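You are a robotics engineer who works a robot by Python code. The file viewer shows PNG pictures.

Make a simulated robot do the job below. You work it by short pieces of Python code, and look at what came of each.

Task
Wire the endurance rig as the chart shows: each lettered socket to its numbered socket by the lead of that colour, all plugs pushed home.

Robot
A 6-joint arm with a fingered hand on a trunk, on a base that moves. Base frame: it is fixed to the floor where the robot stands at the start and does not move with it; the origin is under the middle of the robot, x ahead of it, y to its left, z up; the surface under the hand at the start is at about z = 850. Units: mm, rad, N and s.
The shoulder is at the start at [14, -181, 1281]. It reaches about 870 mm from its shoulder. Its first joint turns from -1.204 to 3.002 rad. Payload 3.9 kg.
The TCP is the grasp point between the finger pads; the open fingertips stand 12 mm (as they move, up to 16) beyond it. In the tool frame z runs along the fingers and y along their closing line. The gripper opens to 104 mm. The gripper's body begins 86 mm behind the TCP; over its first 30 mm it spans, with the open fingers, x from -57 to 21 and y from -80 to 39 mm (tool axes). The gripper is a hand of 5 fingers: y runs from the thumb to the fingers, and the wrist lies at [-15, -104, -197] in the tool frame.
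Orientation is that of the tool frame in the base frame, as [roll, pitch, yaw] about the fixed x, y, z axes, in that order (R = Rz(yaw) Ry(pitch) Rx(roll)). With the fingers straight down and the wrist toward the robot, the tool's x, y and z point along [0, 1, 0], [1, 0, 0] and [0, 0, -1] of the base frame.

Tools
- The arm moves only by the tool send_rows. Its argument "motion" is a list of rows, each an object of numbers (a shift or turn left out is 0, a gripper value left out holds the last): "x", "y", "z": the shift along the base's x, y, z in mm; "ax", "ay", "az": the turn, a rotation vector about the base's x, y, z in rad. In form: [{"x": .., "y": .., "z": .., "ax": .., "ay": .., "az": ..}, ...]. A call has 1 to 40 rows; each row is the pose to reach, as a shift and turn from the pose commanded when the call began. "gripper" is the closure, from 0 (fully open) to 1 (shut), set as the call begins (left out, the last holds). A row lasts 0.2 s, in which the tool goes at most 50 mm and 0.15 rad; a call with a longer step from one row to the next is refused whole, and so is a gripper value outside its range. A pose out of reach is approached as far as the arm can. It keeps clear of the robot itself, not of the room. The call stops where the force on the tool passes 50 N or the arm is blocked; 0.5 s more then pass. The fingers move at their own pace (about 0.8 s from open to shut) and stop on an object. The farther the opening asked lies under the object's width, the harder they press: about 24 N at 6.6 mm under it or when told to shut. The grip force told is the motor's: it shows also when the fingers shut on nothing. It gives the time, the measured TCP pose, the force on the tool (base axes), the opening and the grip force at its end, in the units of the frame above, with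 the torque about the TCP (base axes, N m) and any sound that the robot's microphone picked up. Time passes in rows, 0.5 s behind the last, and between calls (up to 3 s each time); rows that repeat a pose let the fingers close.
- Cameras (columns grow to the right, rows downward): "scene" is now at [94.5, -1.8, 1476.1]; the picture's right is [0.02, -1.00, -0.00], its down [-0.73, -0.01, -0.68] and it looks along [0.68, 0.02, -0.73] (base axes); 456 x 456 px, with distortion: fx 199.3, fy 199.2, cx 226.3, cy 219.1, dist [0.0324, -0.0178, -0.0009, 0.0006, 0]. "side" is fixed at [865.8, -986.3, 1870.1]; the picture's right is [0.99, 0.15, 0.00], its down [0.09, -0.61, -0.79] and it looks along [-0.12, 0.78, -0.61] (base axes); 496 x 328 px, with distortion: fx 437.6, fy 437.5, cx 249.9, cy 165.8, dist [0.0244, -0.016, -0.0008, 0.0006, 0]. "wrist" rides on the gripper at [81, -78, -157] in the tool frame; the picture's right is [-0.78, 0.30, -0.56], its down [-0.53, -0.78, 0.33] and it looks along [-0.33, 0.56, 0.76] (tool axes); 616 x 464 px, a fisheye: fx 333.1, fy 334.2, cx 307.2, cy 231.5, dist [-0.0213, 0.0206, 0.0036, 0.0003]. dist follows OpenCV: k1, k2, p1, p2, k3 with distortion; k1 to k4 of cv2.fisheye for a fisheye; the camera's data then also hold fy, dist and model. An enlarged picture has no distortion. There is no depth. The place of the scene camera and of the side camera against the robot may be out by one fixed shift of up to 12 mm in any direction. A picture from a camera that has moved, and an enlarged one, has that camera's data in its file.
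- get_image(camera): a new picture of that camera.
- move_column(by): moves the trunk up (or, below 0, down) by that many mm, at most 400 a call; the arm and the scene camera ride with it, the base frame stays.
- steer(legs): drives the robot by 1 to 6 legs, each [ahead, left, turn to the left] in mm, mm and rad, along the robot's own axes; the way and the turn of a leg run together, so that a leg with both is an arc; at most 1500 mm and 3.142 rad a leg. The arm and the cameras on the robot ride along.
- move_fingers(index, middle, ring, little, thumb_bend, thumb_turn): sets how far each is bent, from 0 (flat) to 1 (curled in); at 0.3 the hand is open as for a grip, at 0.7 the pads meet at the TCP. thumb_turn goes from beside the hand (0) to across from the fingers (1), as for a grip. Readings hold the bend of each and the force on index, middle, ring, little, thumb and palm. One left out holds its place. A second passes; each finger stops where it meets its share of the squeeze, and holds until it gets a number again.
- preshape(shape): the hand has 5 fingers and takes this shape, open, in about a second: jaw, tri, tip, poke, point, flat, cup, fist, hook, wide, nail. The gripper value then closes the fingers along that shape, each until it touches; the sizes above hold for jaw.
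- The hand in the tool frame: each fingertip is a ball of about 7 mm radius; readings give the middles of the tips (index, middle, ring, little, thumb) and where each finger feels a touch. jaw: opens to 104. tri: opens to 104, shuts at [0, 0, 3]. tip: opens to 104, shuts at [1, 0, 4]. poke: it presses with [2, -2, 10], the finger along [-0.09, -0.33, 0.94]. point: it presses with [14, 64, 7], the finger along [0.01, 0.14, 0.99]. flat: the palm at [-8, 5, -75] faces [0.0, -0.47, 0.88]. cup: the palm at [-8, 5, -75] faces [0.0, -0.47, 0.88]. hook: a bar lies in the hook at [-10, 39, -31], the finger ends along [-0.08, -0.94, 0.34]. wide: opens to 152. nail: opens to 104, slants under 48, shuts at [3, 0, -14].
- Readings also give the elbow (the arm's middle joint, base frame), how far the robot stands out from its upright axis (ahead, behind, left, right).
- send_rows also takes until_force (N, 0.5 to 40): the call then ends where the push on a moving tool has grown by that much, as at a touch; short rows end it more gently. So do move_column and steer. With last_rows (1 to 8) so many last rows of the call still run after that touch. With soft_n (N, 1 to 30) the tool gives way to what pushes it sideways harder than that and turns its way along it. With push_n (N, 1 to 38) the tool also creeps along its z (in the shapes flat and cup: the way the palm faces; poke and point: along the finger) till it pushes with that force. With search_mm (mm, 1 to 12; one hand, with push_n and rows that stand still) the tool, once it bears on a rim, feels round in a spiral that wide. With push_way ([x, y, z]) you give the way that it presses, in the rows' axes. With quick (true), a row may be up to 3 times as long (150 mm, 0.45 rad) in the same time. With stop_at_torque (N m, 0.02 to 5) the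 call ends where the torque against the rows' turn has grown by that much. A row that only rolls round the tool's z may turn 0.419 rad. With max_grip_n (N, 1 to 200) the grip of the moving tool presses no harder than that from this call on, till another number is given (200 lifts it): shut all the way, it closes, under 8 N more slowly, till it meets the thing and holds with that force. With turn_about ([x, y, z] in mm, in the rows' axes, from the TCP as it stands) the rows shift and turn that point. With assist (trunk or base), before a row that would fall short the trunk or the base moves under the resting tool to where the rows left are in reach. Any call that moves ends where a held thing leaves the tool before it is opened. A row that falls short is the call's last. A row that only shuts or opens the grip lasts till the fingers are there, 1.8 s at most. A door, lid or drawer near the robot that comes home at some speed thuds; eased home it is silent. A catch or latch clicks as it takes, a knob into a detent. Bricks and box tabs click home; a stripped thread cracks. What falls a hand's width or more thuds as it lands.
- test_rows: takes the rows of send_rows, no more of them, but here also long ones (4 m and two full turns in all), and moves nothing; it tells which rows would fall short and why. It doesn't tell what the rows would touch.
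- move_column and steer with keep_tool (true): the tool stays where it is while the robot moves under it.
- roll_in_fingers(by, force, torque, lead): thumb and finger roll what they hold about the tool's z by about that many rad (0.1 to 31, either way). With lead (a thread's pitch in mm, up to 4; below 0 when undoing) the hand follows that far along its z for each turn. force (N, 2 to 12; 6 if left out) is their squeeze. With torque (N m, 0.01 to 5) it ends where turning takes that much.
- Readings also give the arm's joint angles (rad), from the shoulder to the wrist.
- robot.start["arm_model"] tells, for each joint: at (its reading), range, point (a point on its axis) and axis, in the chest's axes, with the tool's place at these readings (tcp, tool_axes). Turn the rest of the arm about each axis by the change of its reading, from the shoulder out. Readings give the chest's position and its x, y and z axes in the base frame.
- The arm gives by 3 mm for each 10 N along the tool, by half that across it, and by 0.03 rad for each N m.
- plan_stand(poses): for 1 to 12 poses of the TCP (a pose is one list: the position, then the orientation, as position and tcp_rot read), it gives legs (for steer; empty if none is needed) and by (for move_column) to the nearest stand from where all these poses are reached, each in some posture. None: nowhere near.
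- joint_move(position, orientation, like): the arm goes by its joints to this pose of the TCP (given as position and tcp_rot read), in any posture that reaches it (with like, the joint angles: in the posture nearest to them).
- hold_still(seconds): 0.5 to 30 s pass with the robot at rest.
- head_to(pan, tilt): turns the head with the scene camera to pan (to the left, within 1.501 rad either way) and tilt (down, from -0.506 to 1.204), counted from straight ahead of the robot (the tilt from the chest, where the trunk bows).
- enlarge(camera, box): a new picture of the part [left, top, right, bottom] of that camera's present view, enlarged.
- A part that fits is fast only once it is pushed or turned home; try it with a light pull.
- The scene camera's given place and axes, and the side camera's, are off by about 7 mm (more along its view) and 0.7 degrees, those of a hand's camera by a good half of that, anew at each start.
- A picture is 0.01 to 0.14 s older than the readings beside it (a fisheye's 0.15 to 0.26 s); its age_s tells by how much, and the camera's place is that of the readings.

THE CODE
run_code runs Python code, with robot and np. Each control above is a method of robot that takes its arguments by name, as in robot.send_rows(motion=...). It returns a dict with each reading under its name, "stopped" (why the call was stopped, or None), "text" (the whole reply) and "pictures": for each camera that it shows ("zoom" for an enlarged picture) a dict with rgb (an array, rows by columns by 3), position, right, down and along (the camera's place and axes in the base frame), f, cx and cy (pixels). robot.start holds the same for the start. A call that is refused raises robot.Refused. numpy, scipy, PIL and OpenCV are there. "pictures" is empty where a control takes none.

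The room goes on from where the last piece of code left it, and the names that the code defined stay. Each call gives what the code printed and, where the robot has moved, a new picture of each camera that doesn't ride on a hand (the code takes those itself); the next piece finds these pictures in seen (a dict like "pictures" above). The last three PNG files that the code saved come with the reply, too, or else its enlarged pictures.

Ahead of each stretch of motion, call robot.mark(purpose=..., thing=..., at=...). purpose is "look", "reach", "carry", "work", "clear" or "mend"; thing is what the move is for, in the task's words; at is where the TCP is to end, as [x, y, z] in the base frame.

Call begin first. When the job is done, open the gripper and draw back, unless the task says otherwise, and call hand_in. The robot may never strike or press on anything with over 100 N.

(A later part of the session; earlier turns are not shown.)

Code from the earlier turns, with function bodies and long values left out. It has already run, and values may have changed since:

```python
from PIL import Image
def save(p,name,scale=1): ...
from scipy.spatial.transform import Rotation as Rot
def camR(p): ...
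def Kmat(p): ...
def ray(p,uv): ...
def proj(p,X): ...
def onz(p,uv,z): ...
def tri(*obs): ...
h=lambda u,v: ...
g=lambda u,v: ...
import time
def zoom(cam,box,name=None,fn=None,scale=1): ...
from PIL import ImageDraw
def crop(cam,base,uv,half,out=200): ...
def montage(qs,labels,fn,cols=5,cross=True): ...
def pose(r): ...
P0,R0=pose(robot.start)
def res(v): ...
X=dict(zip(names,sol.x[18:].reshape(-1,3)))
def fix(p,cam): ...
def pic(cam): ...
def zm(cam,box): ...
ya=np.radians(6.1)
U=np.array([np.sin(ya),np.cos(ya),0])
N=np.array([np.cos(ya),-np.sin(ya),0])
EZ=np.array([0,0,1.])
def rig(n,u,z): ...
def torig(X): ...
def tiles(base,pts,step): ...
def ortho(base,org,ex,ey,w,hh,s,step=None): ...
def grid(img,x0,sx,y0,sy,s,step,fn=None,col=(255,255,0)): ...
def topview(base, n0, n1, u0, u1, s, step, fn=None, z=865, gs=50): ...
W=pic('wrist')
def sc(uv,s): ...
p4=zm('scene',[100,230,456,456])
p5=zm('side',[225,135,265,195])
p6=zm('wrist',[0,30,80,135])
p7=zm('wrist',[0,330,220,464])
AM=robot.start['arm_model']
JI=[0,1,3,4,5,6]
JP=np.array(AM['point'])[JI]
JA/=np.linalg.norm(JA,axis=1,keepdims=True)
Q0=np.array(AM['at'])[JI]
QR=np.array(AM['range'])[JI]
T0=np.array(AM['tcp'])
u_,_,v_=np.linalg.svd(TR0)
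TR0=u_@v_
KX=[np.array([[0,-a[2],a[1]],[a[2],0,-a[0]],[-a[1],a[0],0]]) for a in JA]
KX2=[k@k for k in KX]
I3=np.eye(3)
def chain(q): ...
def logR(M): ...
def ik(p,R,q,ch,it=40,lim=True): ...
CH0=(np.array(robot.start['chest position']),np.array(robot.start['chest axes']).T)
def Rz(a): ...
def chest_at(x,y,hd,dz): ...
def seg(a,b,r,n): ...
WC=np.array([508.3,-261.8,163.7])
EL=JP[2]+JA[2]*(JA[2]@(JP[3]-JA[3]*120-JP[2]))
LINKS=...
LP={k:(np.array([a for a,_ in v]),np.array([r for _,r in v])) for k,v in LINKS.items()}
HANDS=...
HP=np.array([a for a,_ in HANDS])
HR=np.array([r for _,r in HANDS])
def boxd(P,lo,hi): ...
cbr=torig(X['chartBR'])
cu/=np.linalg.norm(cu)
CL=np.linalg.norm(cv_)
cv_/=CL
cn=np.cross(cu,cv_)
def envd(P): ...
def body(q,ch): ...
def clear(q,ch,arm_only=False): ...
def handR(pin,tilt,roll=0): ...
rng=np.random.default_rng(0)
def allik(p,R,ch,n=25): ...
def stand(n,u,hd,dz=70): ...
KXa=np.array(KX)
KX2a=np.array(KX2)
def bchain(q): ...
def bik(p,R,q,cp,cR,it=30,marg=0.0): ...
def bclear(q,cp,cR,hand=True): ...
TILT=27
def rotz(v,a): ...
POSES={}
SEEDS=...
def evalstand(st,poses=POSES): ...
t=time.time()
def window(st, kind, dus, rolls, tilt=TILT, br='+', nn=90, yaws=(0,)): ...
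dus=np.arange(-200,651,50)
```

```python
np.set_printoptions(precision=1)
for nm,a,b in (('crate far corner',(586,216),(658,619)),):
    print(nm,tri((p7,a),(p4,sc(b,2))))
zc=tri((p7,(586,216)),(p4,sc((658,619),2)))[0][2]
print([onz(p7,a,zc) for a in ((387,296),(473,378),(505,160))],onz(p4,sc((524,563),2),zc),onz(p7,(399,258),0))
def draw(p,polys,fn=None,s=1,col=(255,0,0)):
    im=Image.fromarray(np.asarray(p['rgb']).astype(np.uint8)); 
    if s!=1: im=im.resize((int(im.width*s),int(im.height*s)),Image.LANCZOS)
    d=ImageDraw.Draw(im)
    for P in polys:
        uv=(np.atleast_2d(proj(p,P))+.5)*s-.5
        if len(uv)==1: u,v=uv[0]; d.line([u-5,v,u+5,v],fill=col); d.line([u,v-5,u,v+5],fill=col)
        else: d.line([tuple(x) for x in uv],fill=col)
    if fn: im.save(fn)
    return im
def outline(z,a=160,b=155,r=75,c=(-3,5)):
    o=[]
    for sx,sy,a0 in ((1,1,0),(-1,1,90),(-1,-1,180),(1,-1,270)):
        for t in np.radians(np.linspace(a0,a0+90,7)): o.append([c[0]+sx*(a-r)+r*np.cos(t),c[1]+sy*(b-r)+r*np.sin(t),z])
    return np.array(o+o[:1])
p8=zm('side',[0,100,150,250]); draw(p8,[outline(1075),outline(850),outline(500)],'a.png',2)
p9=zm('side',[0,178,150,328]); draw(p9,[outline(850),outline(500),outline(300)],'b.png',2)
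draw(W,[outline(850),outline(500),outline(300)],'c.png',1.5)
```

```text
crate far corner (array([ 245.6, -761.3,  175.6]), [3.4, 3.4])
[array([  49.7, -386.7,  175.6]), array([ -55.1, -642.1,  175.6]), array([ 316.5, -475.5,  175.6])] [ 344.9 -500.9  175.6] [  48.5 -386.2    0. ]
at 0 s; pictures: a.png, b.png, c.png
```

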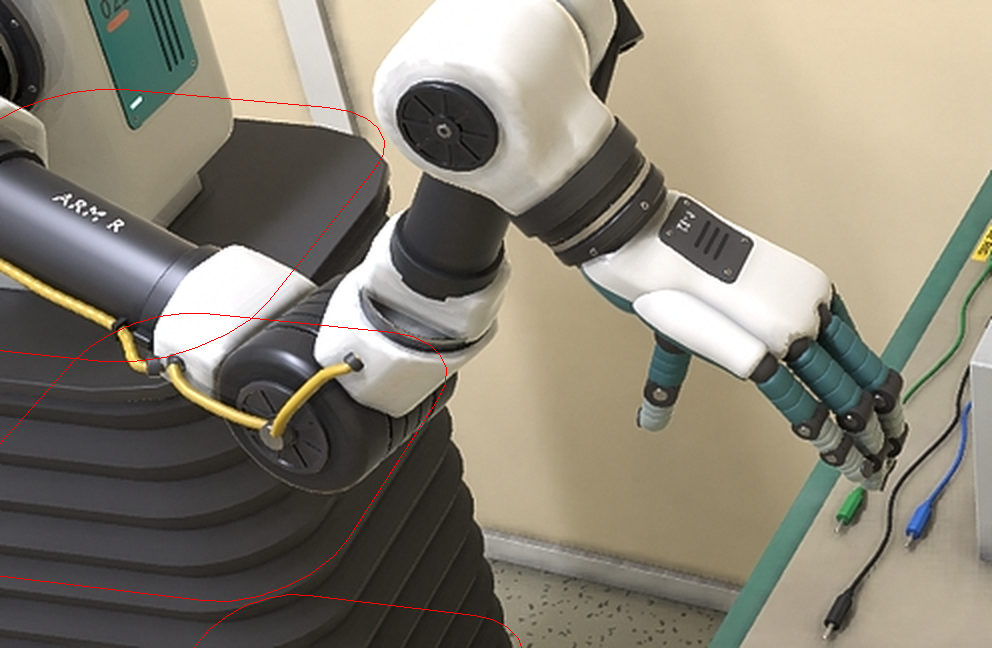

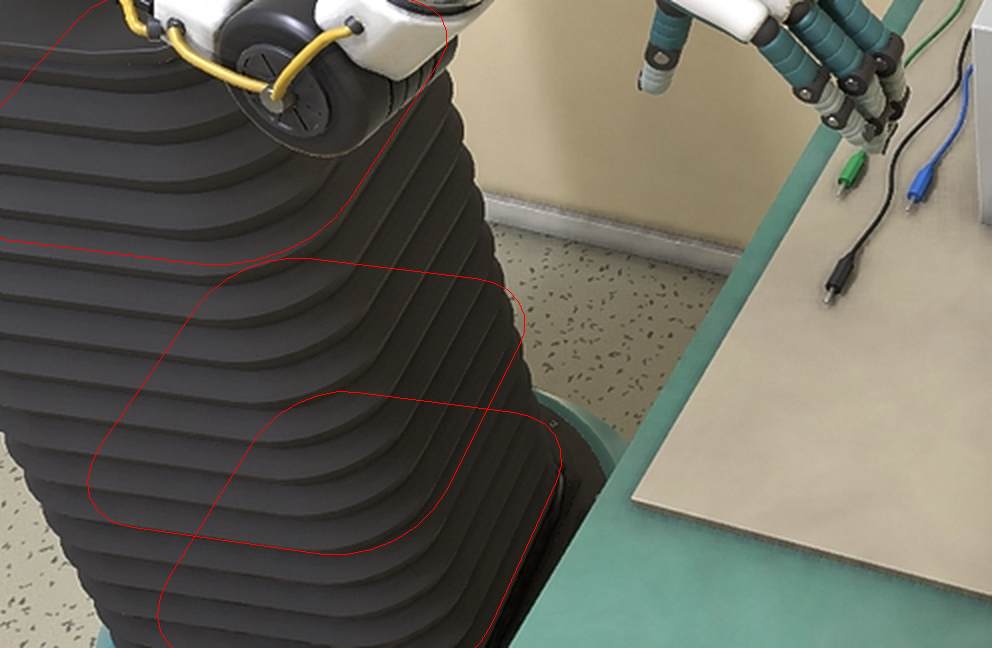

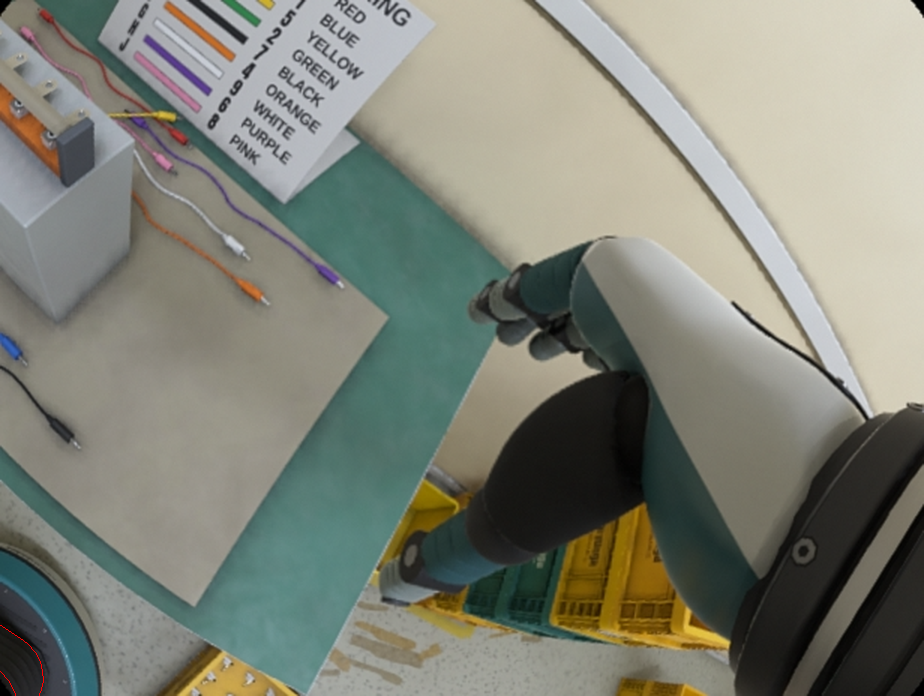

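```python
SEEDS=np.array([[-.6,1.2,1.1,-1.2,1.4,1.2],[.3,.6,1,-1.6,1.4,2],[-.9,1.4,1.4,0,.6,1.7],[-.5,1.3,.6,-1.4,1.7,.6],[0,.6,1.8,-1.5,1,-1],[-1,1.6,1.,-.8,1.4,.2]])
def nmin(hd): h_=np.radians(hd); return -283-22-(85*abs(np.cos(h_))+75*np.sin(h_)+75)
PO={}
for i in range(9):
    PO['%d'%(i+1)]=[(rig(15,36+48*i,921),handR(-N,TILT,r)) for r in (0,12,-12,-24,24)]
for i,l in enumerate('ABCDEFGHJ'):
    PO[l]=[(rig(15,36+48*i,1004),handR(-N,TILT,r)) for r in (0,15,-15,-30,30)]
for nm,(n,u) in dict(ora=(59,-145),whi=(90,-90),pur=(144,-203),pin=(114,58),red=(160,77)).items():
    PO[nm]=[(rig(n,u,866),handR(rotz(-U,yw),TILT,r)) for r,yw in ((0,0),(7,0),(-7,0),(7,8),(-7,8))]
PO['yel']=[(rig(170,117,868),handR(.83*N-.56*U,TILT,0))]
for nm,(n,u) in dict(blu=(-161,363),bla=(-186,265),gre=(-213,365)).items():
    PO[nm]=[(rig(n,u,866),handR(U,TILT,r)) for r in (0,7,-7)]
for u in (150,100,50,0,-50,-100,-150,-200):
    PO['e%d'%u]=[(rig(80,u,866),handR(-U,TILT,r)) for r in (0,5,-5)]
def evalstand(st,poses):
    ch=stand(*st);L=[(nm,p,R,s) for nm,v in poses.items() for p,R in v for s in SEEDS];n=len(L)
    cp=np.tile(ch[0],(n,1));cR=np.tile(ch[1],(n,1,1))
    q,e=bik(np.array([l[1] for l in L]),np.array([l[2] for l in L]),np.array([l[3] for l in L]),cp,cR,25,.07)
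    c,k=bclear(q,cp,cR,False);c[(e>2e-3)|(q[:,4]<0.15)]=-99
    out={}
    for i,l in enumerate(L):
        if l[0] not in out or c[i]>out[l[0]][0]: out[l[0]]=(c[i],q[i],k[i],i)
    return out
print(' '*18,' '.join('%3s'%k.replace('e-','-') for k in PO))
EV={}
for hd in (100,90,80,70,60):
  for u in (-140,-90,-40,10,60,110,160,210):
    st=(round(nmin(hd)),u,hd,68); o=EV[st]=evalstand(st,PO)
    print('%-18s'%str(st[:3]),' '.join(('%'+str(max(3,len(k.replace('e-','-'))))+'s')%('.' if o[k][0]==-99 else int(o[k][0])) for k in PO))
```

```text
1   2   3   4   5   6   7   8   9   A   B   C   D   E   F   G   H   J ora whi pur pin red yel blu bla gre e150 e100 e50  e0 -50 -100 -150 -200
(-469, -140, 100)    .   .   .   .  45  45  38   5  -1   .   .   .   .   .  76  74  69  57   .  18  -7  21   .   .   .   .   .    .    4  36  35  38   26   15    .
(-469, -90, 100)     .   .   .   .   .  45  45  25   4   .   .   .   .   .   .  76  74  69   .  10  -7  30   .  13   .   .   .    4   27  37  40  28   15    .    .
(-469, -40, 100)     .   .   .   .   .   .  45  45  23   .   .   .   .   .   .   .  76  74   .   6  -9  31   4  44   .   .   .   26   38  41  29  17    .    .    .
(-469, 10, 100)      .   .   .   .   .   .   .  45  45   .   .   .   .   .   .   .   .  76   .   .   .  26   3  60   .   .   .   39   42  30  18   .    .    .    .
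(-469, 60, 100)      .   .   .   .   .   .   .   .  45   .   .   .   .   .   .   .   .   .   .   .  11   9   6  59   .   .   .   44   32  19   .   .    .    .    .
(-469, 110, 100)     .   .   .   .   .   .   .   .   .   .   .   .   .   .   .   .   .   .   .   .  24   3   1   .   .   .   .   33   21   .   .   .    .    .    .
(-469, 160, 100)     .   .   .   .   .   .   .   .   .   .   .   .   .   .   .   .   .   .   .  14   .   8   6   .   .   .   .   22    .   .   .   .    .    .    .
(-469, 210, 100)     .   .   .   .   .   .   .   .   .   .   .   .   .   .   .   .   .   .   .  27   .  13   .   .   .   .   .    .    .   .   .   .    .    .    .
(-455, -140, 90)     .   .   .  45  45  45   5   7 -26   .   .   .  76  76  74  69  24  18  37  40  16  11   .   .   .   .   .    .   -3  31  31  30   32   21   29
(-455, -90, 90)      .   .   .   .  45  45  27   4   6   .   .   .   .  76  76  74  69  23  29  14  -7  27   .  -8   .   .   .   -3    0  32  31  33   22   11    .
(-455, -40, 90)      .   .   .   .   .  45  45   4   2   .   .   .   .   .   .  76  74  69   .   7  -7  26   0   4   .   .   .   -3   25  33  35  24   12    .    .
(-455, 10, 90)       .   .   .   .   .   .  45  45   0   .   .   .   .   .   .   .  76  74   .  12  -8  27  -2  34   .   .   .   21   34  36  25  13    .    .    .
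(-455, 60, 90)       .   .   .   .   .   .   .  45  45   .   .   .   .   .   .   .   .  76   .   . -10  32  -1  58   .   .   .   35   37  26  15   .    .    .    .
(-455, 110, 90)      .   .   .   .   .   .   .   .  45   .   .   .   .   .   .   .   .   .   .   .   .   5   1  56   .   .   .   39   28  16   .   .    .    .    .
(-455, 160, 90)      .   .   .   .   .   .   .   .   .   .   .   .   .   .   .   .   .   .   .   .   .   0   7   .   .   .   .   29   17   .   .   .    .    .   25
(-455, 210, 90)      .   .   .   .   .   .   .   .   .   .   .   .   .   .   .   .   .   .   .  15   .   4 -14   .   .   .   .   19    .   .   .   .    .   26    .
(-469, -140, 80)     .  47  45  45  44  11  -2 -35   .   .  76  76  76  74  53  76  66   1  63  42  22   .   .   .   .   .   .    .    .   5   .  33   32   32   50
(-469, -90, 80)      .   .  45  45  45  18  -1  -4  -2   .   .   .  76  76  74  31  70  59  65  42  26   1   .   .   .   .   .    .   -6   .  34  33   33   36   58
(-469, -40, 80)      .   .   .  45  45  35  -7  -2  -5   .   .   .   .  76  76  74  21  66  42  45  29   0   .   .   .   .   .   -6    .  19  34  35   37   43   47
(-469, 10, 80)       .   .   .   .  45  45  15 -26  -4   .   .   .   .   .  76  76  74  19  34  41  29  15   4   .   .   .   .    .  -11  34  36  38   44   33   29
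(-469, 60, 80)       .   .   .   .   .  45  45  -9 -26   .   .   .   .   .   .  76  76  74  33  25  15  30   2  -3   .   .   .  -12   12  37  40  45   34   24   29
(-469, 110, 80)      .   .   .   .   .   .  45  41  -9   .   .   .   .   .   .   .  76  76   .  32  28  32   3  25   .   .   .   11   39  41  47  36   25   31   28
(-469, 160, 80)      .   .   .   .   .   .   .  45  44   .   .   .   .   .   .   .   .  76  42  26  26  37   5  62   . -60   .   40   42  48  37  26   32   30   26
(-469, 210, 80)      .   .   .   .   .   .   .   .  45   .   .   .   .   .   .   .   .   .  40  31   .  34   9  60   .   .   .   44   49  38  28  33   31   27   34
(-480, -140, 70)    67  47  45  45  24  -8 -37   .   .  76  76  74  69  52  67  57  -7   .  65   .  28   .   .   .   .   .   .    .    .   .   .   .    .   36   51
(-480, -90, 70)     67  47  45  45  27  -5 -10 -39   .  76  76  76  74  69  22  62  52  -8  65  36  29   .   .   .   .   .   .    .    .   .   .   .   37   37   54
(-480, -40, 70)     67  47  45  45  29  -1 -13 -11 -10   .   .  76  76  74  69  17  59  48  65  48  29   5   .   .   .   .   .    .    .   .   .  39   38   39   58
(-480, 10, 70)       .  47  45  45  43   2 -32 -14 -13   .   .   .  76  76  74  69  16  56  65  49  29  12   .   .   .   .   .    .    .   .  40  39   41   44   64
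(-480, 60, 70)       .   .  45  45  45  17 -23 -33 -15   .   .   .   .  76  76  74  69  14  49  52  29   6  11   .   .   .   .    .    .  -2  41  42   45   50   64
(-480, 110, 70)      .   .   .   .  45  39  -8 -41 -34   .   .   .   .   .  76  76  74  69  56  57  29  -2   2   .   .   .   .    .  -18  10  43  46   51   57   64
(-480, 160, 70)      .   .   .   .   .  45  34 -15 -41   .   .   .   .   .   .  76  76  74  64  55  26  20   6 -11   .   .   .  -18    2  32  47  52   58   65   63
(-480, 210, 70)      .   .   .   .   .   .  45  33 -14   .   .   .   .   .   .   .  76  76  66  63   .  40  12  16   . -40   .    2   31  49  53  59   65   65   61
(-487, -140, 60)    67  47  45  42   7 -23   .   .   .  76  74  69  60  61  52 -14   .   .   .   .  29   .   .   .   .   .   .    .    .   .   .   .    .    .    .
(-487, -90, 60)     67  47  45  43   9 -17 -37   .   .  76  75  70  60  32  57  47 -15   .   .   .  29   .   .   .   .   .   .    .    .   .   .   .    .    .    .
(-487, -40, 60)     67  47  45  42  10 -17 -17 -38   .  76  76  76  69  37  14  53  43 -16  64   .  29   .   .   .   .   .   .    .    .   .   .   .    .    .   62
(-487, 10, 60)      67  47  45  42  11 -19 -18 -18 -17  76  76  76  76  69   5  13  50  40  66   .  29   .   .   .   .   .   .    .    .   .   .   .    .   47   64
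(-487, 60, 60)      67  47  45  42  10 -18 -41 -19 -18   .  76  76  76  76  69 -13  11  48  69  57  29   .   .   .   .   .   .    .    .   .   .   .   48   51   64
(-487, 110, 60)     67  47  45  45  13 -18 -47 -42 -21   .   .   .  76  76  76  74 -14  10  74  60  28   .   .   .   .   .   .    .    .   .   .  48   52   56   64
(-487, 160, 60)     67  47  45  45  21 -13 -42 -47 -42   .   .   .   .  76  76  76  74 -14  78  64  26   .  10   .   .   .   .    .    .   .   9  45   57   62   64
(-487, 210, 60)     67  47  42  17  45   9 -22 -42 -47   .   .   .   .   .  76  76  76  74  78  69   .  -5  10   .   .   .   .    .    .  -2  20  44   63   65   61
at 0 s; pictures: none, as the robot has not moved
```

```python
def height(p,foot,top):
    F=onz(p,foot,0); d=ray(p,top); t=((F-p['position'])[:2]@d[:2])/(d[:2]@d[:2]); return F,p['position']+t*d
print(*height(p7,(437,345),(428,455)))
print(*height(p4,sc((636,470),2),sc((716,210),2)))
print(onz(p4,sc((780,130),2),700),onz(p4,sc((780,130),2),900),onz(p4,sc((790,350),2),600))
np.set_printoptions(precision=2)
o=EV[(-469,160,80,68)]
for k in ('yel','whi','pin','9','8','J','e100'): print(k,o[k][:3],(o[k][3]//len(SEEDS)))
o=EV[(-469,10,80,68)]
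for k in ('5','whi','F'): print(k,o[k][:3])
def best(st,opts,ns=30,br=1):
    ch=stand(*st);L=[(i,p,R,rng.uniform(QR[:,0],QR[:,1])) for i,(p,R) in enumerate(opts) for s in range(ns)];n=len(L)
    cp=np.tile(ch[0],(n,1));cR=np.tile(ch[1],(n,1,1))
    q,e=bik(np.array([l[1] for l in L]),np.array([l[2] for l in L]),np.array([l[3] for l in L]),cp,cR,40,.06)
    c,k=bclear(q,cp,cR,False);c[(e>2e-3)|(q[:,4]*br<0.1)]=-99
    i=c.argmax(); return (int(c[i]),k[i],L[i][0],q[i]) if c[i]>-99 else None
for st in [(n,u,hd,68) for hd in (80,60,40) for n in (-480,-560,-640) for u in (-120,0,120)]:
    print(st,[best(st,PO[k][:1]) for k in ('bla','gre')])
```

```text
[ -88.8 -577.1    0. ] [ -87.1 -580.   302.1]
[ 633.9 -974.1    0. ] [ 826.9 -791.7  853. ]
[ 1385.7 -1379.5   700. ] [ 1048.8 -1024.    900. ] [  669.9 -1017.9   600. ]
yel (np.float64(62.30994990974722), array([-0.48,  1.21,  1.13, -2.09,  1.64,  0.2 ]), 'chart') 115
whi (np.float64(26.27199213989566), array([-0.96,  1.14,  0.73, -1.31,  1.54,  0.21]), 'chart') 99
pin (np.float64(37.044730399035856), array([-0.89,  1.31,  1.02, -1.29,  1.38,  0.65]), 'chart') 108
9 (np.float64(44.80952995932542), array([-0.45,  1.15,  1.34, -0.9 ,  0.78,  2.24]), 'bar') 40
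8 (np.float64(45.830649589638554), array([-0.34,  1.2 ,  1.31, -1.32,  1.1 ,  2.71]), 'rig') 39
J (np.float64(76.43895064665539), array([-0.84,  1.86,  1.41, -0.55,  0.84,  2.61]), 'bar') 89
e100 (np.float64(42.85529437154554), array([-0.74,  1.25,  1.06, -1.32,  1.48,  0.83]), 'chart') 129
5 (np.float64(45.83080445541792), array([-0.29,  1.17,  1.29, -1.37,  1.14,  2.73]), 'rig')
whi (np.float64(41.824624063142394), array([-1.02,  1.35,  1.08, -1.1 ,  1.3 ,  0.73]), 'chart')
F (np.float64(76.43901056702194), array([-0.87,  1.89,  1.4 , -0.5 ,  0.83,  2.59]), 'bar')
(-480, -120, 80, 68) [(-43, 'self', 0, array([-0.12,  0.01,  1.97,  2.57,  1.31, -1.58])), (-88, 'self', 0, array([ 0.16, -0.12,  1.66,  2.44,  1.27, -1.57]))]
(-480, 0, 80, 68) [(-2, 'self', 0, array([-0.48,  0.14,  2.25,  2.63,  1.29, -1.46])), (-77, 'self', 0, array([-0.2 , -0.09,  2.04,  2.49,  1.27, -1.61]))]
(-480, 120, 80, 68) [(-38, 'self', 0, array([-0.87,  0.3 ,  2.41,  2.6 ,  1.18, -1.19])), (-42, 'self', 0, array([-0.57,  0.  ,  2.3 ,  2.54,  1.21, -1.51]))]
(-560, -120, 80, 68) [None, (-12, 'self', 0, array([ 0.21,  0.11,  1.6 ,  2.66,  1.27, -1.56]))]
(-560, 0, 80, 68) [None, (32, 'self', 0, array([-0.14,  0.24,  1.98,  2.76,  1.34, -1.49]))]
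(-560, 120, 80, 68) [None, None]
(-640, -120, 80, 68) [None, None]
(-640, 0, 80, 68) [None, None]
(-640, 120, 80, 68) [None, None]
(-480, -120, 60, 68) [None, None]
(-480, 0, 60, 68) [None, None]
(-480, 120, 60, 68) [(-65, 'self', 0, array([-0.68,  0.08,  2.32,  2.74,  0.98, -1.75])), None]
(-560, -120, 60, 68) [(-86, 'self', 0, array([ 0.09, -0.12,  1.71,  2.64,  1.1 , -1.9 ])), (-60, 'self', 0, array([ 0.34, -0.26,  1.35,  2.44,  1.04, -1.78]))]
(-560, 0, 60, 68) [None, None]
(-560, 120, 60, 68) [None, (-32, 'self', 0, array([-0.32,  0.05,  2.11,  2.78,  1.11, -1.85]))]
(-640, -120, 60, 68) [None, (-16, 'self', 0, array([ 0.46, -0.09,  1.21,  2.62,  1.  , -1.79]))]
(-640, 0, 60, 68) [None, None]
(-640, 120, 60, 68) [None, None]
(-480, -120, 40, 68) [None, None]
(-480, 0, 40, 68) [None, None]
(-480, 120, 40, 68) [None, None]
(-560, -120, 40, 68) [None, None]
(-560, 0, 40, 68) [None, None]
(-560, 120, 40, 68) [None, None]
(-640, -120, 40, 68) [(-59, 'self', 0, array([ 0.35, -0.27,  1.29,  2.68,  0.88, -2.14])), None]
(-640, 0, 40, 68) [None, (-95, 'self', 0, array([ 0.23, -0.3 ,  1.45,  2.67,  0.9 , -2.19]))]
(-640, 120, 40, 68) [None, None]
at 0 s; pictures: none, as the robot has not moved
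```

```python
SEEDM=np.array([[-.6,1.2,1.1,1.9,-1.4,-1.9],[.2,.7,1.4,1.5,-1.4,-.6],[-.7,1.4,1.4,2.4,-.8,-1],[-.5,1.3,.9,1.7,-1.7,-2.6],[0,.3,1.8,0,-1.2,1],[-1,1.6,1.2,2.3,-1.4,-2.5]])
def evalstand(st,poses,seeds=SEEDM,br=-1):
    ch=stand(*st);L=[(nm,p,R,s) for nm,v in poses.items() for p,R in v for s in seeds];n=len(L)
    cp=np.tile(ch[0],(n,1));cR=np.tile(ch[1],(n,1,1))
    q,e=bik(np.array([l[1] for l in L]),np.array([l[2] for l in L]),np.array([l[3] for l in L]),cp,cR,25,.06)
    c,k=bclear(q,cp,cR,False);c[(e>2e-3)|(q[:,4]*br<0.15)]=-99
    out={};first={}
    for i,l in enumerate(L):
        first.setdefault(l[0],i)
        if l[0] not in out or c[i]>out[l[0]][0]: out[l[0]]=(round(c[i]),q[i],k[i],(i-first[l[0]])//len(seeds))
    return out
def table(sts):
  print(' '*18,' '.join('%3s'%k.replace('e-','-') for k in PO))
  for st in sts:
    o=EVM[st]=evalstand(st,PO)
    print('%-18s'%str(st[:3]),' '.join(('%'+str(max(3,len(k.replace('e-','-'))))+'s')%('.' if o[k][0]==-99 else int(o[k][0])) for k in PO))
EVM={}
table([(round(nmin(hd)),u,hd,68) for hd in (90,80,70) for u in (-140,-90,-40,10,60,110,160,210)]+[(n,u,hd,68) for hd in (80,60) for n in (-570,-650) for u in (-100,0,100,200)])
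```

```text
1   2   3   4   5   6   7   8   9   A   B   C   D   E   F   G   H   J ora whi pur pin red yel blu bla gre e150 e100 e50  e0 -50 -100 -150 -200
(-455, -140, 90)     .   .   .  46  46  46  40   0 -10   .   .   .   .  76  75  69  54  49  44  59 -13   .   .   . -71   .   .    .    .  29  56  55   55   20    .
(-455, -90, 90)      .   .   .   .  46  46  46  27 -17   .   .   .   .   .  65  70  60  51   .  30 -12  37   1   . -75   .   .    .    1  57  56  56   22    .    .
(-455, -40, 90)      .   .   .   .   .  46  46  46   6   .   .   .   .   .   .  65  70  60   .  20 -26  49  11   . -79   .   .  -14   44  58  57  23    .    .    .
(-455, 10, 90)       .   .   .   .   .   .  46  46  46   .   .   .   .   .   .   .  70  70   .   . -24  49  11   . -84   .   .   35   59  59  24   .    .    .    .
(-455, 60, 90)       .   .   .   .   .   .   .  46  46   .   .   .   .   .   .   .   .  74   .   .  -8  14  11  33 -89   .   .   60   60  26   .   .    .    .    .
(-455, 110, 90)      .   .   .   .   .   .   .   .  46   .   .   .   .   .   .   .   .   .   .   .  -8  15  13  34 -70 -87   .   62   27   .   .   .    .    .    .
(-455, 160, 90)      .   .   .   .   .   .   .   .   .   .   .   .   .   .   .   .   .   .   .   .  16   5 -23   . -67 -92   .   28    .   .   .   .    .    .    .
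(-455, 210, 90)      .   .   .   .   .   .   .   .   .   .   .   .   .   .   .   .   .   .   .   .   .  -6 -21   . -50   .   .    .    .   .   .   .    .    .    .
(-469, -140, 80)     .  46  46  46  46  29 -12 -20   .   .   .  76  75  70  60  48  42  43  54  52  18   .   .   . -80   . -88    .    .   .   .   .   54   53   53
(-469, -90, 80)      .   .  46  46  46  46   5 -26 -21   .   .   .  76  75  70  49  45  40  55  55  19   .   .   .   .   .   .    .    .   .   .  55   54   54   38
(-469, -40, 80)      .   .   .  46  46  46  31 -12  13   .   .   .   .  76  75  64  49  42  45  59  10   .  -8   .   .   .   .    .    .   .  56  55   55   38   23
(-469, 10, 80)       .   .   .   .  46  46  46  14 -28   .   .   .   .   .  76  70  60  29  46  31  12  16   .   .   .   .   .    .    .  43  57  57   40   22    .
(-469, 60, 80)       .   .   .   .   .  46  46  46  -4   .   .   .   .   .   .  76  70  60   .  21  -9  49  -4   .   .   .   .    .   22  58  58  41   24    .    .
(-469, 110, 80)      .   .   .   .   .   .  46  46  46   .   .   .   .   .   .   .  76  71   .  22  15  50  12 -21   .   .   .   18   59  59  42  25    .    .    .
(-469, 160, 80)      .   .   .   .   .   .   .  46  46   .   .   .   .   .   .   .   .  76   .  24  16  39  12  27 -84 -72   .   61   61  44  26   .    .    .   29
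(-469, 210, 80)      .   .   .   .   .   .   .   .  46   .   .   .   .   .   .   .   .   .   .  13   .  16  13  35 -68   .   .   62   45  28   .   .    .   28   47
(-480, -140, 70)    57  48  46  35  19  -3 -22   .   .  76  75  75  67  51  47  41  41   .   .   .   .   .   .   . -59   .   .    .    .   .   .   .    .    .   53
(-480, -90, 70)     46  46  46  46  30   5 -33 -25   .   .  76  75  70  60  49  44  39  38  54   .  19   .   .   .   .   .   .    .    .   .   .   .    .   53   53
(-480, -40, 70)      .  46  46  46  46  18 -25  15 -27   .   .  76  75  70  52  17  41  36  55  53  20   .   .   .   .   .   .    .    .   .   .   .   55   54   54
(-480, 10, 70)       .   .  46  46  46  32 -11 -38   8   .   .   .  76  75  67  49   1  39  55  54  21   .   .   .   .   .   .    .    .   .   .  48   55   55   56
(-480, 60, 70)       .   .   .  46  46  46  13 -33 -39   .   .   .   .  76  72  60  40   0  57  55  22   .   1   .   .   .   .    .    .   .  28  56   56   56   41
(-480, 110, 70)      .   .   .   .  46  46  46  -3 -46   .   .   .   .   .  76  70  60  16  47  56  23 -18   .   .   .   .   .    .    .  10  50  57   58   40   42
(-480, 160, 70)      .   .   .   .   .  46  46  43 -10   .   .   .   .   .   .  76  61  60  48  33  26  17   .   .   . -94   .    .   -2  48  59  59   42   42   44
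(-480, 210, 70)      .   .   .   .   .   .  46  46  46   .   .   .   .   .   .   .  76  66  50  35  29  51  -1 -35 -90 -48   .   -2   46  60  60  43   43   44   46
(-570, -100, 80)    46  46  46  46  20   2   .   .   .   .   .  75  75  64  41  25  25   .  44   5   .   .   .   . -33 -37 -76    .    .   .   .   .    5   51   58
(-570, 0, 80)        .   .  46  46  46  24  -5  -2   1   .   .   .   .  58  70  60  29  24  46  23   .   .   .   .  -9  -5 -67    .    .   . -32 -14   22   53   60
(-570, 100, 80)      .   .   .   .  46  46  46  27  -3   .   .   .   .   .   .  61  70  60  42  33   .   .   .   .  32  35 -46    .  -32 -16   1  14   17   10    .
(-570, 200, 80)      .   .   .   .   .   .  46  46  46   .   .   .   .   .   .   .   .  68  27  18   .  -5   .   .  46  40   5  -16    1  14  17   6    .    .    .
(-650, -100, 80)    49  45   .   .   .   .   .   .   .  76  75  70  73  55   .   .   .   .   .   .   .   .   .   .  28  46 -11    .    .   .   .   .    .    .    .
(-650, 0, 80)       49  46  43  24   .   .   .   .   .   .   .  76  75  70  64  49   .   .   .   .   .   .   .   .  50  75  20    .    .   .   .   .    .    .    .
(-650, 100, 80)     46  46  46  46  42  25   .   .   .   .   .   .   .  76  75  70  61  47   .   .   .   .   .   .  70  81  70    .    .   .   .   .    .    .    .
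(-650, 200, 80)      .  46  46  46  46  46  44  26   .   .  70   .   .   .   .  76  75  70   .   .   .   .   .   .  70   .  88    .    .   .   .   .    .    .    .
(-570, -100, 60)    68  48  41  19   .   .   .   .   .  76  70  60  74  62  14   .   .   .   .   .   .   .   .   . -41   .   .    .    .   .   .   .    .    .    .
(-570, 0, 60)       68  48  46  23 -16  -9 -12   .   .  76  75  70  60  32  60  54  11   .   .   .   .   .   .   .   .   .   .    .    .   .   .   .    .    .    .
(-570, 100, 60)     68  48  46  22 -16 -34 -18 -12 -18   .  76  75  70  60  18   4  53  48  12 -59   .   .   .   .   . -73   .    .    .   .   .   .    .    .    .
(-570, 200, 60)     57  46  46  46  30   2 -20 -35 -21   .   .   .  76  75  70  54  20   3  -8 -47   .   .   .   . -37  22   .    .    .   .   .   .    .    .    .
(-650, -100, 60)     .   .   .   .   .   .   .   .   .  74  69   .   .   .   .   .   .   .   .   .   .   .   .   .   2 -84 -25    .    .   .   .   .    .    .    .
(-650, 0, 60)       25   .   .   .   .   .   .   .   .  76  70  53  42   .   .   .   .   .   .   .   .   .   .   . -62 -44   .    .    .   .   .   .    .    .    .
(-650, 100, 60)     20  11  10   .   .   .   .   .   .  76  70  58  42  42  41   .   .   .   .   .   .   .   .   . -20  30 -71    .    .   .   .   .    .    .    .
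(-650, 200, 60)      .  17  18  11  17   .   .   .   .  76  76  75  69  54  41  41  40   .   .   .   .   .   .   .  41  81  -2    .    .   .   .   .    .    .    .
at 0 s; pictures: none, as the robot has not moved
```

```python
from scipy.interpolate import CubicSpline, PchipInterpolator
from scipy.spatial.transform import Slerp
ST={'r':robot.start}
def upd(r): 
    if 'position' in r: ST['r']=r
    return r
def cur(): return pose(ST['r'])
def curq(): return np.array(ST['r']['joint angles'])[JI]
def curch():
    r=ST['r']; A=np.array(r['chest axes']).T; u_,_,v_=np.linalg.svd(A); return np.array(r['chest position'],float),u_@v_
def fk(q,ch):
    _,_,_,tp,tR=bchain(np.atleast_2d(q)); return tp@ch[1].T+ch[0],ch[1]@tR
def solve(p,R,ch,seed,marg=0.02):
    S_=np.vstack([seed,SEEDM]); n=len(S_)
    q,e=bik(np.tile(p,(n,1)),np.tile(R,(n,1,1)),S_,np.tile(ch[0],(n,1)),np.tile(ch[1],(n,1,1)),60,marg)
    ok=(e<1e-3)&(q[:,4]<0)
    if not ok.any(): return None
    q=q[ok]; return q[np.linalg.norm(q-seed,axis=1).argmin()]
def track(Ps,Rs,ch,q):
    Q=[];E=[]
    for p,R in zip(Ps,Rs):
        q,e=ik(p,R,q,ch,30); Q.append(q);E.append(e)
    return np.array(Q),np.array(E)
def report(Q,ch,E=None,hand=True):
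    n=len(Q); c,k=bclear(Q,np.tile(ch[0],(n,1)),np.tile(ch[1],(n,1,1)),False); i=c.argmin()
    c2,k2=bclear(Q,np.tile(ch[0],(n,1)),np.tile(ch[1],(n,1,1)),True); j=c2.argmin()
    m=np.minimum(Q-QR[:,0],QR[:,1]-Q); m[0]=9; a=np.unravel_index(m.argmin(),m.shape)
    print('rows %d arm clear %.0f %s@%d | with hand %.0f %s@%d | margin %.2f j%d@%d | maxdq %.2f | err %.3f | qend'%(n,c[i],k[i],i,c2[j],k2[j],j,m.min(),a[1],a[0],np.abs(np.diff(Q,axis=0)).max() if n>1 else 0,0 if E is None else E.max()),Q[-1].round(2))
    return c[i],m.min()
def resample(P,R,Q=None,v=42,w=0.125,v0=10,v1=8,acc=12,jq=0.16):
    """dense poses -> indices (fractional) for rows with eased speed"""
    dp=np.linalg.norm(np.diff(P,axis=0),axis=1); dr=(Rot.from_matrix(R[1:])*Rot.from_matrix(R[:-1]).inv()).magnitude()
    ds=np.maximum(dp,dr*v/w)
    if Q is not None: ds=np.maximum(ds,np.abs(np.diff(Q,axis=0)).max(1)*v/jq)
    s=np.r_[0,np.cumsum(ds+1e-9)]; L=s[-1]
    g_=np.linspace(0,L,400); sp=np.minimum(v,np.minimum(np.sqrt(v0**2+2*acc*g_),np.sqrt(v1**2+2*acc*(L-g_))))
    t=np.r_[0,np.cumsum(np.diff(g_)/((sp[1:]+sp[:-1])/2))]; n=max(1,int(np.ceil(t[-1])))
    ss=np.interp(np.linspace(0,t[-1],n+1),t,g_)
    Pn=np.stack([np.interp(ss,s,P[:,i]) for i in range(3)],1); Rn=Slerp(s,Rot.from_matrix(R))(np.clip(ss,0,L)).as_matrix()
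    return Pn,Rn
def jpath(wps,ch=None,start=None,q=None,**kw):
    """smooth joint-space path through poses (or joint vectors)"""
    ch=ch or curch(); p,R=start or cur(); q=curq() if q is None else q
    q,_=ik(p,R,q,ch,30,lim=False); Qs=[q]
    for w_ in wps:
        q=solve(w_[0],w_[1],ch,Qs[-1]) if isinstance(w_,tuple) else np.array(w_)
        if q is None: raise ValueError('no IK for waypoint %d'%(len(Qs)-1))
        Qs.append(q)
    Qs=np.array(Qs); s=np.r_[0,np.cumsum(np.linalg.norm(np.diff(Qs,axis=0),axis=1)**.75)]
    Qd=PchipInterpolator(s,Qs)(np.linspace(0,s[-1],200)); P,Rm=fk(Qd,ch)
    if isinstance(wps[-1],tuple): P[-1],Rm[-1]=wps[-1]
    Pn,Rn=resample(P,Rm,Qd,**kw); Q,E=track(Pn,Rn,ch,Qs[0]); report(Q,ch,E)
    return Pn,Rn,Q
def cpath(wps,ch=None,start=None,q=None,quiet=False,**kw):
    """smooth Cartesian path through poses"""
    ch=ch or curch(); st=start or cur(); q=curq() if q is None else q
    W_=[st]+list(wps); P=np.array([w_[0] for w_ in W_]); Rm=Rot.from_matrix(np.array([w_[1] for w_ in W_]))
    d=np.maximum(np.linalg.norm(np.diff(P,axis=0),axis=1),(Rm[1:]*Rm[:-1].inv()).magnitude()*200)+1e-6
    s=np.r_[0,np.cumsum(d)]; g_=np.linspace(0,s[-1],200)
    Pd=rig(0,0,0)+PchipInterpolator(s,torig(P))(g_)@np.array([N,U,EZ])
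    rv=(Rm*Rm[len(W_)//2].inv()).as_rotvec(); Rd=(Rot.from_rotvec(PchipInterpolator(s,rv)(g_))*Rm[len(W_)//2]).as_matrix()
    Qd,E=track(Pd[::4].tolist()+[Pd[-1]],list(Rd[::4])+[Rd[-1]],ch,q)
    Qd=np.stack([np.interp(np.arange(200),np.r_[np.arange(0,200,4),199],Qd[:,i]) for i in range(6)],1)
    Pn,Rn=resample(Pd,Rd,Qd,**kw); Q,E=track(Pn,Rn,ch,q)
    if not quiet: report(Q,ch,E)
    return Pn,Rn,Q
def torows(P,R,org):
    return [dict(zip(('x','y','z','ax','ay','az'),map(float,np.r_[p-org[0],Rot.from_matrix(r@org[1].T).as_rotvec()]))) for p,r in zip(P,R)]
def show(r=None):
    r=r or ST['r']; p,R=pose(r)
    print('t=%.1f'%r['clock'],'rig',torig(p).round(1),'F(n,u,z)',(np.array([N,U,EZ])@np.array(r['wrist_force'])).round(1),'w',r['grip_width'],'g',r['grasp_force'],'q',np.array(r['joint angles'])[JI].round(2),'stop:',r['stopped'])
def go(path,grip=None,**kw):
    P,R=path[0],path[1]; i=1
    while i<len(P):
        org=(P[i-1],R[i-1]); j=min(len(P),i+40); rows=torows(P[i:j],R[i:j],org)
        if grip is not None and i==1: rows[0]['gripper']=grip
        r=upd(robot.send_rows(motion=rows,**kw)); i=j
        if r['stopped']: break
    show(r); return r
def test(path):
    P,R=path[0],path[1]; k=max(1,int(np.ceil((len(P)-1)/40))); idx=list(range(k,len(P)-1,k))+[len(P)-1]
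    print(robot.test_rows(motion=torows(P[idx],R[idx],(P[0],R[0])))['text'])
Sa=(-469,160,80,68); cha=stand(*Sa)
o=EVM[Sa]; print(o['yel'])
for yw in (-20,-10,0,10):
    R=handR(rotz(.83*N-.56*U,yw),TILT); q=solve(rig(170,117,868),R,cha,o['yel'][1]); print(yw,q,None if q is None else clear(q,cha))
qy=o['yel'][1]
for (n,u,z,yw) in ((130,250,1180,-50),(130,280,1180,-70),(120,220,1150,-50),(140,170,1020,-20)):
    R=handR(rotz(.83*N-.56*U,yw),TILT); q=solve(rig(n,u,z),R,cha,qy); print((n,u,z,yw),q,None if q is None else clear(q,cha))
```

```text
(27, array([-0.57,  1.12,  1.52,  1.03, -1.74, -2.58]), 'rig', 0)
-20 [-0.35  1.06  1.28  1.14 -1.86 -2.5 ] (16, 'bar', 2)
-10 [-0.45  1.09  1.41  1.08 -1.81 -2.54] (27, 'bar', 2)
0 [-0.57  1.12  1.52  1.03 -1.74 -2.58] (27, 'rig', 3)
10 [-0.69  1.16  1.63  0.96 -1.66 -2.62] (7, 'rig', 3)
(130, 250, 1180, -50) None None
(130, 280, 1180, -70) None None
(120, 220, 1150, -50) None None
(140, 170, 1020, -20) None None
at 0 s; pictures: none, as the robot has not moved
```

```python
def pinv(a): a=np.radians(a); return np.cos(a)*N+np.sin(a)*U   # angle in rig frame: 0=+N, -90=-U, -180=-N
def feas(st,poses,marg=.06):
    ch=stand(*st);L=[(i,p,R,s) for i,(p,R) in enumerate(poses) for s in SEEDM];n=len(L)
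    cp=np.tile(ch[0],(n,1));cR=np.tile(ch[1],(n,1,1))
    q,e=bik(np.array([l[1] for l in L]),np.array([l[2] for l in L]),np.array([l[3] for l in L]),cp,cR,30,marg)
    c,k=bclear(q,cp,cR,False);c[(e>2e-3)|(q[:,4]>-.15)|(q[:,2]<.3)]=-99
    c=c.reshape(len(poses),-1); j=c.argmax(1); return c.max(1),q.reshape(len(poses),-1,6)[np.arange(len(poses)),j]
dus=np.arange(-100,451,50)
for st in ((-469,100,80,68),(-580,100,80,68),(-480,100,70,68),(-560,100,65,68)):
  print(st,' '*6,' '.join('%4d'%d for d in dus))
  for z in (1190,):
    for a in (-60,-90,-120,-150,-180):
        opts=[(t_,r) for t_ in (0,27,50) for r in (-30,0,30)]
        c,q=feas(st,[(rig(100,100+d,z),handR(pinv(a),t_,r)) for d in dus for t_,r in opts]); c=c.reshape(len(dus),-1)
        print('   z%d pin %4d        '%(z,a),' '.join('%4s'%('.' if v.max()<10 else ('ok' if v[4]>10 else '(%d)'%v.argmax())) for v in c))
print(opts)
```

```text
(-469, 100, 80, 68)        -100  -50    0   50  100  150  200  250  300  350  400  450
   z1190 pin  -60            .    .    .    .    .   ok   ok  (5)  (2)  (2)    .    .
   z1190 pin  -90            .    .    .    .    .   ok  (5)  (2)  (2)  (2)    .    .
   z1190 pin -120            .    .    .    .    .  (8)  (5)  (2)  (2)  (2)    .    .
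   z1190 pin -150            .    .    .    .    .  (8)  (5)   ok  (2)  (1)  (0)  (0)
   z1190 pin -180            .    .    .    .    .    .    .  (5)  (2)   ok   ok   ok
(-580, 100, 80, 68)        -100  -50    0   50  100  150  200  250  300  350  400  450
   z1190 pin  -60            .    .    .    .    .   ok  (5)  (2)  (2)  (2)    .    .
   z1190 pin  -90            .    .    .    .  (8)  (5)  (5)  (2)  (2)    .    .    .
   z1190 pin -120            .    .    .    .  (5)  (5)  (5)  (2)  (2)    .    .    .
   z1190 pin -150            .    .    .    .  (5)  (5)    .  (2)  (0)  (1)    .    .
   z1190 pin -180            .    .    .    .    .  (5)    .   ok   ok  (1)  (0)  (0)
(-480, 100, 70, 68)        -100  -50    0   50  100  150  200  250  300  350  400  450
   z1190 pin  -60            .    .    .   ok   ok  (5)  (2)  (2)    .    .    .    .
   z1190 pin  -90            .    .    .   ok   ok  (5)  (2)    .    .    .    .    .
   z1190 pin -120            .    .    .  (8)  (5)  (2)  (2)    .    .    .    .    .
   z1190 pin -150            .    .    .  (8)  (5)   ok  (2)  (2)  (0)  (0)  (1)  (0)
   z1190 pin -180            .    .    .    .    .  (5)  (2)   ok   ok   ok   ok   ok
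(-560, 100, 65, 68)        -100  -50    0   50  100  150  200  250  300  350  400  450
   z1190 pin  -60            .  (7)   ok   ok  (2)  (2)  (2)    .    .    .    .    .
   z1190 pin  -90            .  (8)  (5)  (5)  (2)  (2)    .    .    .    .    .    .
   z1190 pin -120          (8)  (8)  (5)  (5)  (2)  (2)    .    .    .    .    .    .
   z1190 pin -150            .  (5)  (5)  (5)  (2)  (2)  (0)  (0)  (0)  (1)    .    .
   z1190 pin -180            .    .  (5)  (5)   ok   ok   ok   ok   ok  (3)  (1)  (0)
[(0, -30), (0, 0), (0, 30), (27, -30), (27, 0), (27, 30), (50, -30), (50, 0), (50, 30)]
at 0 s; pictures: none, as the robot has not moved
```

```python
def feas2(st,poses,marg=.06,ns=8,br=-1,hand=True):
    ch=stand(*st);sd=np.vstack([SEEDM if br<0 else SEEDS,[[-.9,1.3,1.7,0,br*.8,0],[-.9,1.3,1.7,1.5,br*.8,0],[-.9,1.3,1.7,-1.5,br*.8,2],[-.3,1,1.7,1,br*1,1]]])
    L=[(i,p,R,s) for i,(p,R) in enumerate(poses) for s in sd];n=len(L)
    cp=np.tile(ch[0],(n,1));cR=np.tile(ch[1],(n,1,1))
    q,e=bik(np.array([l[1] for l in L]),np.array([l[2] for l in L]),np.array([l[3] for l in L]),cp,cR,30,marg)
    c,k=bclear(q,cp,cR,hand);c[(e>2e-3)|(q[:,4]*br<.15)|(q[:,2]<.3)]=-99
    c=c.reshape(len(poses),-1); j=c.argmax(1); return c.max(1),q.reshape(len(poses),-1,6)[np.arange(len(poses)),j]
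print(handR(U,0,15)@np.array([0,0,-1]),handR(-U,0,15)@np.array([0,0,-1]))
dus=np.arange(50,551,50)
for st in ((-469,0,80,68),(-455,0,90,68),(-560,0,80,68),(-480,0,70,68)):
  print(st,' '*13,' '.join('%4d'%d for d in dus))
  for n,r,yw in ((160,0,0),(135,10,0),(120,10,10),(100,12,15)):
    for br in (-1,1):
        c,q=feas2(st,[(rig(n,d,866),handR(pinv(90+yw),25,r)) for d in dus],br=br)
        print('   n%d roll %2d yaw %2d br%2d     '%(n,r,yw,br),' '.join('%4s'%('.' if v==-99 else int(v)) for v in c),q[c.argmax()])
```

```text
[ 0.26 -0.03  0.97] [-0.26  0.03  0.97]
(-469, 0, 80, 68)                 50  100  150  200  250  300  350  400  450  500  550
   n160 roll  0 yaw  0 br-1         .    .    .  -28  -42  -52  -65  -69  -64  -63    . [-0.69  1.01  1.65 -0.08 -0.72  2.38]
   n160 roll  0 yaw  0 br 1         .    .    .    .   -6   -7    .    .    .    .    . [-0.41  1.17  1.52 -2.79  0.76 -1.12]
   n135 roll 10 yaw  0 br-1         .    .    .  -23  -39  -47  -66  -58  -59  -53    . [-0.8   1.15  1.72  0.13 -0.65  2.45]
   n135 roll 10 yaw  0 br 1         .    .    .    1   -1   -2  -19  -47    .    .    . [-0.77  1.48  1.59 -2.63  0.53 -0.77]
   n120 roll 10 yaw 10 br-1         .    .    .  -11  -35  -44  -66  -57  -61  -52    . [-0.89  1.23  1.7   0.02 -0.49  2.5 ]
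   n120 roll 10 yaw 10 br 1         .    .    .    6    0    0   -8  -46  -48  -37    . [-0.87  1.56  1.61 -2.75  0.41 -0.67]
   n100 roll 12 yaw 15 br-1         .    .    .   -6  -38  -48  -70  -60  -62  -51    . [-0.98  1.31  1.71 -0.07 -0.4   2.62]
   n100 roll 12 yaw 15 br 1         .    .    .    .   -3   -3   -5  -47  -51  -42    . [-0.53  1.27  1.49 -2.28  0.49 -1.56]
(-455, 0, 90, 68)                 50  100  150  200  250  300  350  400  450  500  550
   n160 roll  0 yaw  0 br-1         .    .    .    .   -4  -24  -35  -61  -66  -59  -59 [-0.97  1.21  1.66 -0.15 -0.75  2.87]
   n160 roll  0 yaw  0 br 1         .    .    .    .    .    .   -6    .    .    .    . [-0.34  1.15  1.43 -2.77  0.83 -1.09]
   n135 roll 10 yaw  0 br-1         .    .    .    .    .  -22  -33  -61  -66  -62  -61 [-0.72  1.12  1.68  0.2  -0.75  2.47]
   n135 roll 10 yaw  0 br 1         .    .    .    .    .    0   -1   -2  -21  -33    . [-0.69  1.42  1.52 -2.55  0.62 -0.8 ]
   n120 roll 10 yaw 10 br-1         .    .    .    .    .  -12  -30  -51  -60  -68  -67 [-0.82  1.18  1.68  0.14 -0.6   2.47]
   n120 roll 10 yaw 10 br 1         .    .    .    .    .    5    0    0  -15  -34  -19 [-0.78  1.49  1.53 -2.59  0.48 -0.8 ]
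   n100 roll 12 yaw 15 br-1         .    .    .    .    .  -13  -36  -44  -59  -68  -67 [-0.87  1.23  1.7   0.12 -0.52  2.49]
   n100 roll 12 yaw 15 br 1         .    .    .    .    .    1   -3   -3  -15  -35  -23 [-0.83  1.54  1.56 -2.58  0.4  -0.8 ]
(-560, 0, 80, 68)                 50  100  150  200  250  300  350  400  450  500  550
   n160 roll  0 yaw  0 br-1         .    .  -29  -50  -58  -62  -65  -68    .    .    . [-0.77  1.14  1.34 -0.1  -0.38  2.56]
   n160 roll  0 yaw  0 br 1         .    .   -4   -7   -7  -21  -40  -48    .    .    . [-0.76  1.41  1.27 -2.74  0.33 -0.84]
   n135 roll 10 yaw  0 br-1         .    .  -20  -43  -49  -56  -52  -53    .    .    . [-0.93  1.29  1.4   0.09 -0.27  2.64]
   n135 roll 10 yaw  0 br 1         .    .    .   -1   -1  -16  -35  -44    .    .    . [-0.23  1.13  1.06 -2.13  0.56 -1.87]
   n120 roll 10 yaw 10 br-1         .    .    .  -39  -43  -62  -52  -54  -50    .    . [-0.64  1.16  1.45  0.54 -0.4   1.85]
   n120 roll 10 yaw 10 br 1         .    .    .    2    2  -17  -36  -49    .    .    . [-0.58  1.24  1.11 -1.62  0.29 -2.25]
   n100 roll 12 yaw 15 br-1         .    .    .  -39  -44  -60  -54  -53  -49    .    . [-0.71  1.21  1.49  0.61 -0.34  1.8 ]
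   n100 roll 12 yaw 15 br 1         .    .    .    0    0  -18  -37  -51    .    .    . [-0.63  1.25  1.14 -1.4   0.28 -2.49]
(-480, 0, 70, 68)                 50  100  150  200  250  300  350  400  450  500  550
   n160 roll  0 yaw  0 br-1         .  -16  -50  -59  -66  -76  -74  -65  -66    .    . [-0.72  1.04  1.64 -0.13 -0.58  2.33]
   n160 roll  0 yaw  0 br 1         .    .   -6   -7   -7    .    .    .    .    .    . [-0.45  1.2   1.55 -2.77  0.64 -1.22]
   n135 roll 10 yaw  0 br-1         .  -12  -47  -53  -56  -64  -64  -56  -51    .    . [-0.84  1.19  1.71  0.08 -0.52  2.39]
   n135 roll 10 yaw  0 br 1         .    0   -2   -2   -1  -20  -48    .    .    .    . [-0.82  1.52  1.59 -2.67  0.41 -0.82]
   n120 roll 10 yaw 10 br-1         .   13  -40  -51  -54  -59  -62  -54  -49    .    . [-0.94  1.27  1.67 -0.09 -0.34  2.51]
   n120 roll 10 yaw 10 br 1         .    .    0    0    0  -10  -46  -56    .    .    . [-0.08  0.93  1.37 -2.4   0.77 -1.97]
   n100 roll 12 yaw 15 br-1         .    .  -41  -45  -48  -57  -60  -54  -52  -51    . [-0.62  1.04  1.77  0.43 -0.58  1.71]
   n100 roll 12 yaw 15 br 1         .    .   -3   -3   -2  -10  -48  -58  -52    .    . [-0.1   0.93  1.38 -2.3   0.76 -2.09]
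at 0 s; pictures: none, as the robot has not moved
```

```python
Ry=handR(pinv(-38),TILT); py=rig(170,117,868)
qy=solve(py,Ry,cha,np.array([-0.57,1.12,1.52,1.03,-1.74,-2.58]))
for (n,u,z,a,r) in ((130,320,1170,-60,10),(130,300,1150,-60,0),(140,280,1140,-50,0),(150,220,1050,-45,0),(160,150,960,-40,0)):
    q=solve(rig(n,u,z),handR(pinv(a),TILT,r),cha,qy); print((n,u,z,a,r),q,None if q is None else clear(q,cha,True))
qh=solve(rig(130,300,1150),handR(pinv(-60),TILT,0),cha,qy)
ch1=(CH0[0]+[0,0,68],CH0[1]); P1=(P0+[0,0,68],R0)
pa=jpath([qh],ch=ch1,start=P1)
print(pa[0][::3].round(0))
# clearance during the drive
tgt=rig(Sa[0],Sa[1],0); hd=np.radians(Sa[2])-ya
print('target',tgt,hd)
def arc(x,y,th,leg,t):
    a,l,w_=leg; 
    if abs(w_)<1e-6: d=np.array([a,l])*t
    else: s_,c_=np.sin(w_*t)/w_,(1-np.cos(w_*t))/w_; d=np.array([a*s_-l*c_,a*c_+l*s_])
    return x+np.cos(th)*d[0]-np.sin(th)*d[1],y+np.sin(th)*d[0]+np.cos(th)*d[1],th+w_*t
def legto(x,y,th,X_,Y_,TH):
    w_=TH-th; d=Rz(-th)[:2,:2]@np.array([X_-x,Y_-y])
    if abs(w_)<1e-6: return [d[0],d[1],0.]
    s_,c_=np.sin(w_)/w_,(1-np.cos(w_))/w_; a,l=np.linalg.solve([[s_,-c_],[c_,s_]],d); return [float(a),float(l),float(w_)]
leg=legto(-3.3,4.8,0,tgt[0],tgt[1],hd); print(leg)
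for t in np.linspace(0,1,9):
    x,y,th=arc(-3.3,4.8,0,leg,t); c=chest_at(x,y,th,68); print(round(x),round(y),round(th,2),clear(qh,c),torig(fk(qh,c)[0][0]).round(0))
```

```text
(130, 320, 1170, -60, 10) [-0.4   2.06  1.62  2.2  -1.75 -2.05] (92, 'wall', 3)
(130, 300, 1150, -60, 0) [-0.57  2.09  1.49  2.32 -1.79 -2.22] (87, 'wall', 3)
(140, 280, 1140, -50, 0) [-0.41  1.92  1.64  2.06 -1.89 -2.23] (113, 'wall', 3)
(150, 220, 1050, -45, 0) None None
(160, 150, 960, -40, 0) None None
rows 25 arm clear 185 self@4 | with hand 185 self@4 | margin 0.00 j4@19 | maxdq 0.17 | err 1.119 | qend [ 0.65  1.16  1.45  1.6  -2.01 -1.8 ]
[[ 594. -315. 1302.]
 [ 574. -364. 1241.]
 [ 523. -438. 1157.]
 [ 446. -511. 1096.]
 [ 354. -577. 1068.]
 [ 278. -616. 1081.]
 [ 237. -623. 1114.]
 [ 230. -595. 1143.]
 [ 239. -561. 1150.]]
target [299.66 161.43   0.  ] 1.2897983172238094
[360.7573987261695, -61.0863568495675, 1.2897983172238094]
-3 5 0.0 (341, 'table', 5) [-453. -565. 1150.]
42 1 0.16 (312, 'table', 5) [-325. -509. 1150.]
88 4 0.32 (311, 'table', 5) [-208. -433. 1150.]
132 15 0.48 (265, 'bar', 3) [-104. -339. 1150.]
174 33 0.64 (164, 'bar', 5) [ -17. -230. 1150.]
213 57 0.81 (98, 'bar', 5) [  51. -108. 1150.]
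247 87 0.97 (116, 'bar', 5) [ 100.   23. 1150.]
277 122 1.13 (127, 'bar', 5) [ 126.  160. 1150.]
300 161 1.29 (87, 'wall', 3) [ 130.  300. 1150.]
at 0 s; pictures: none, as the robot has not moved
```

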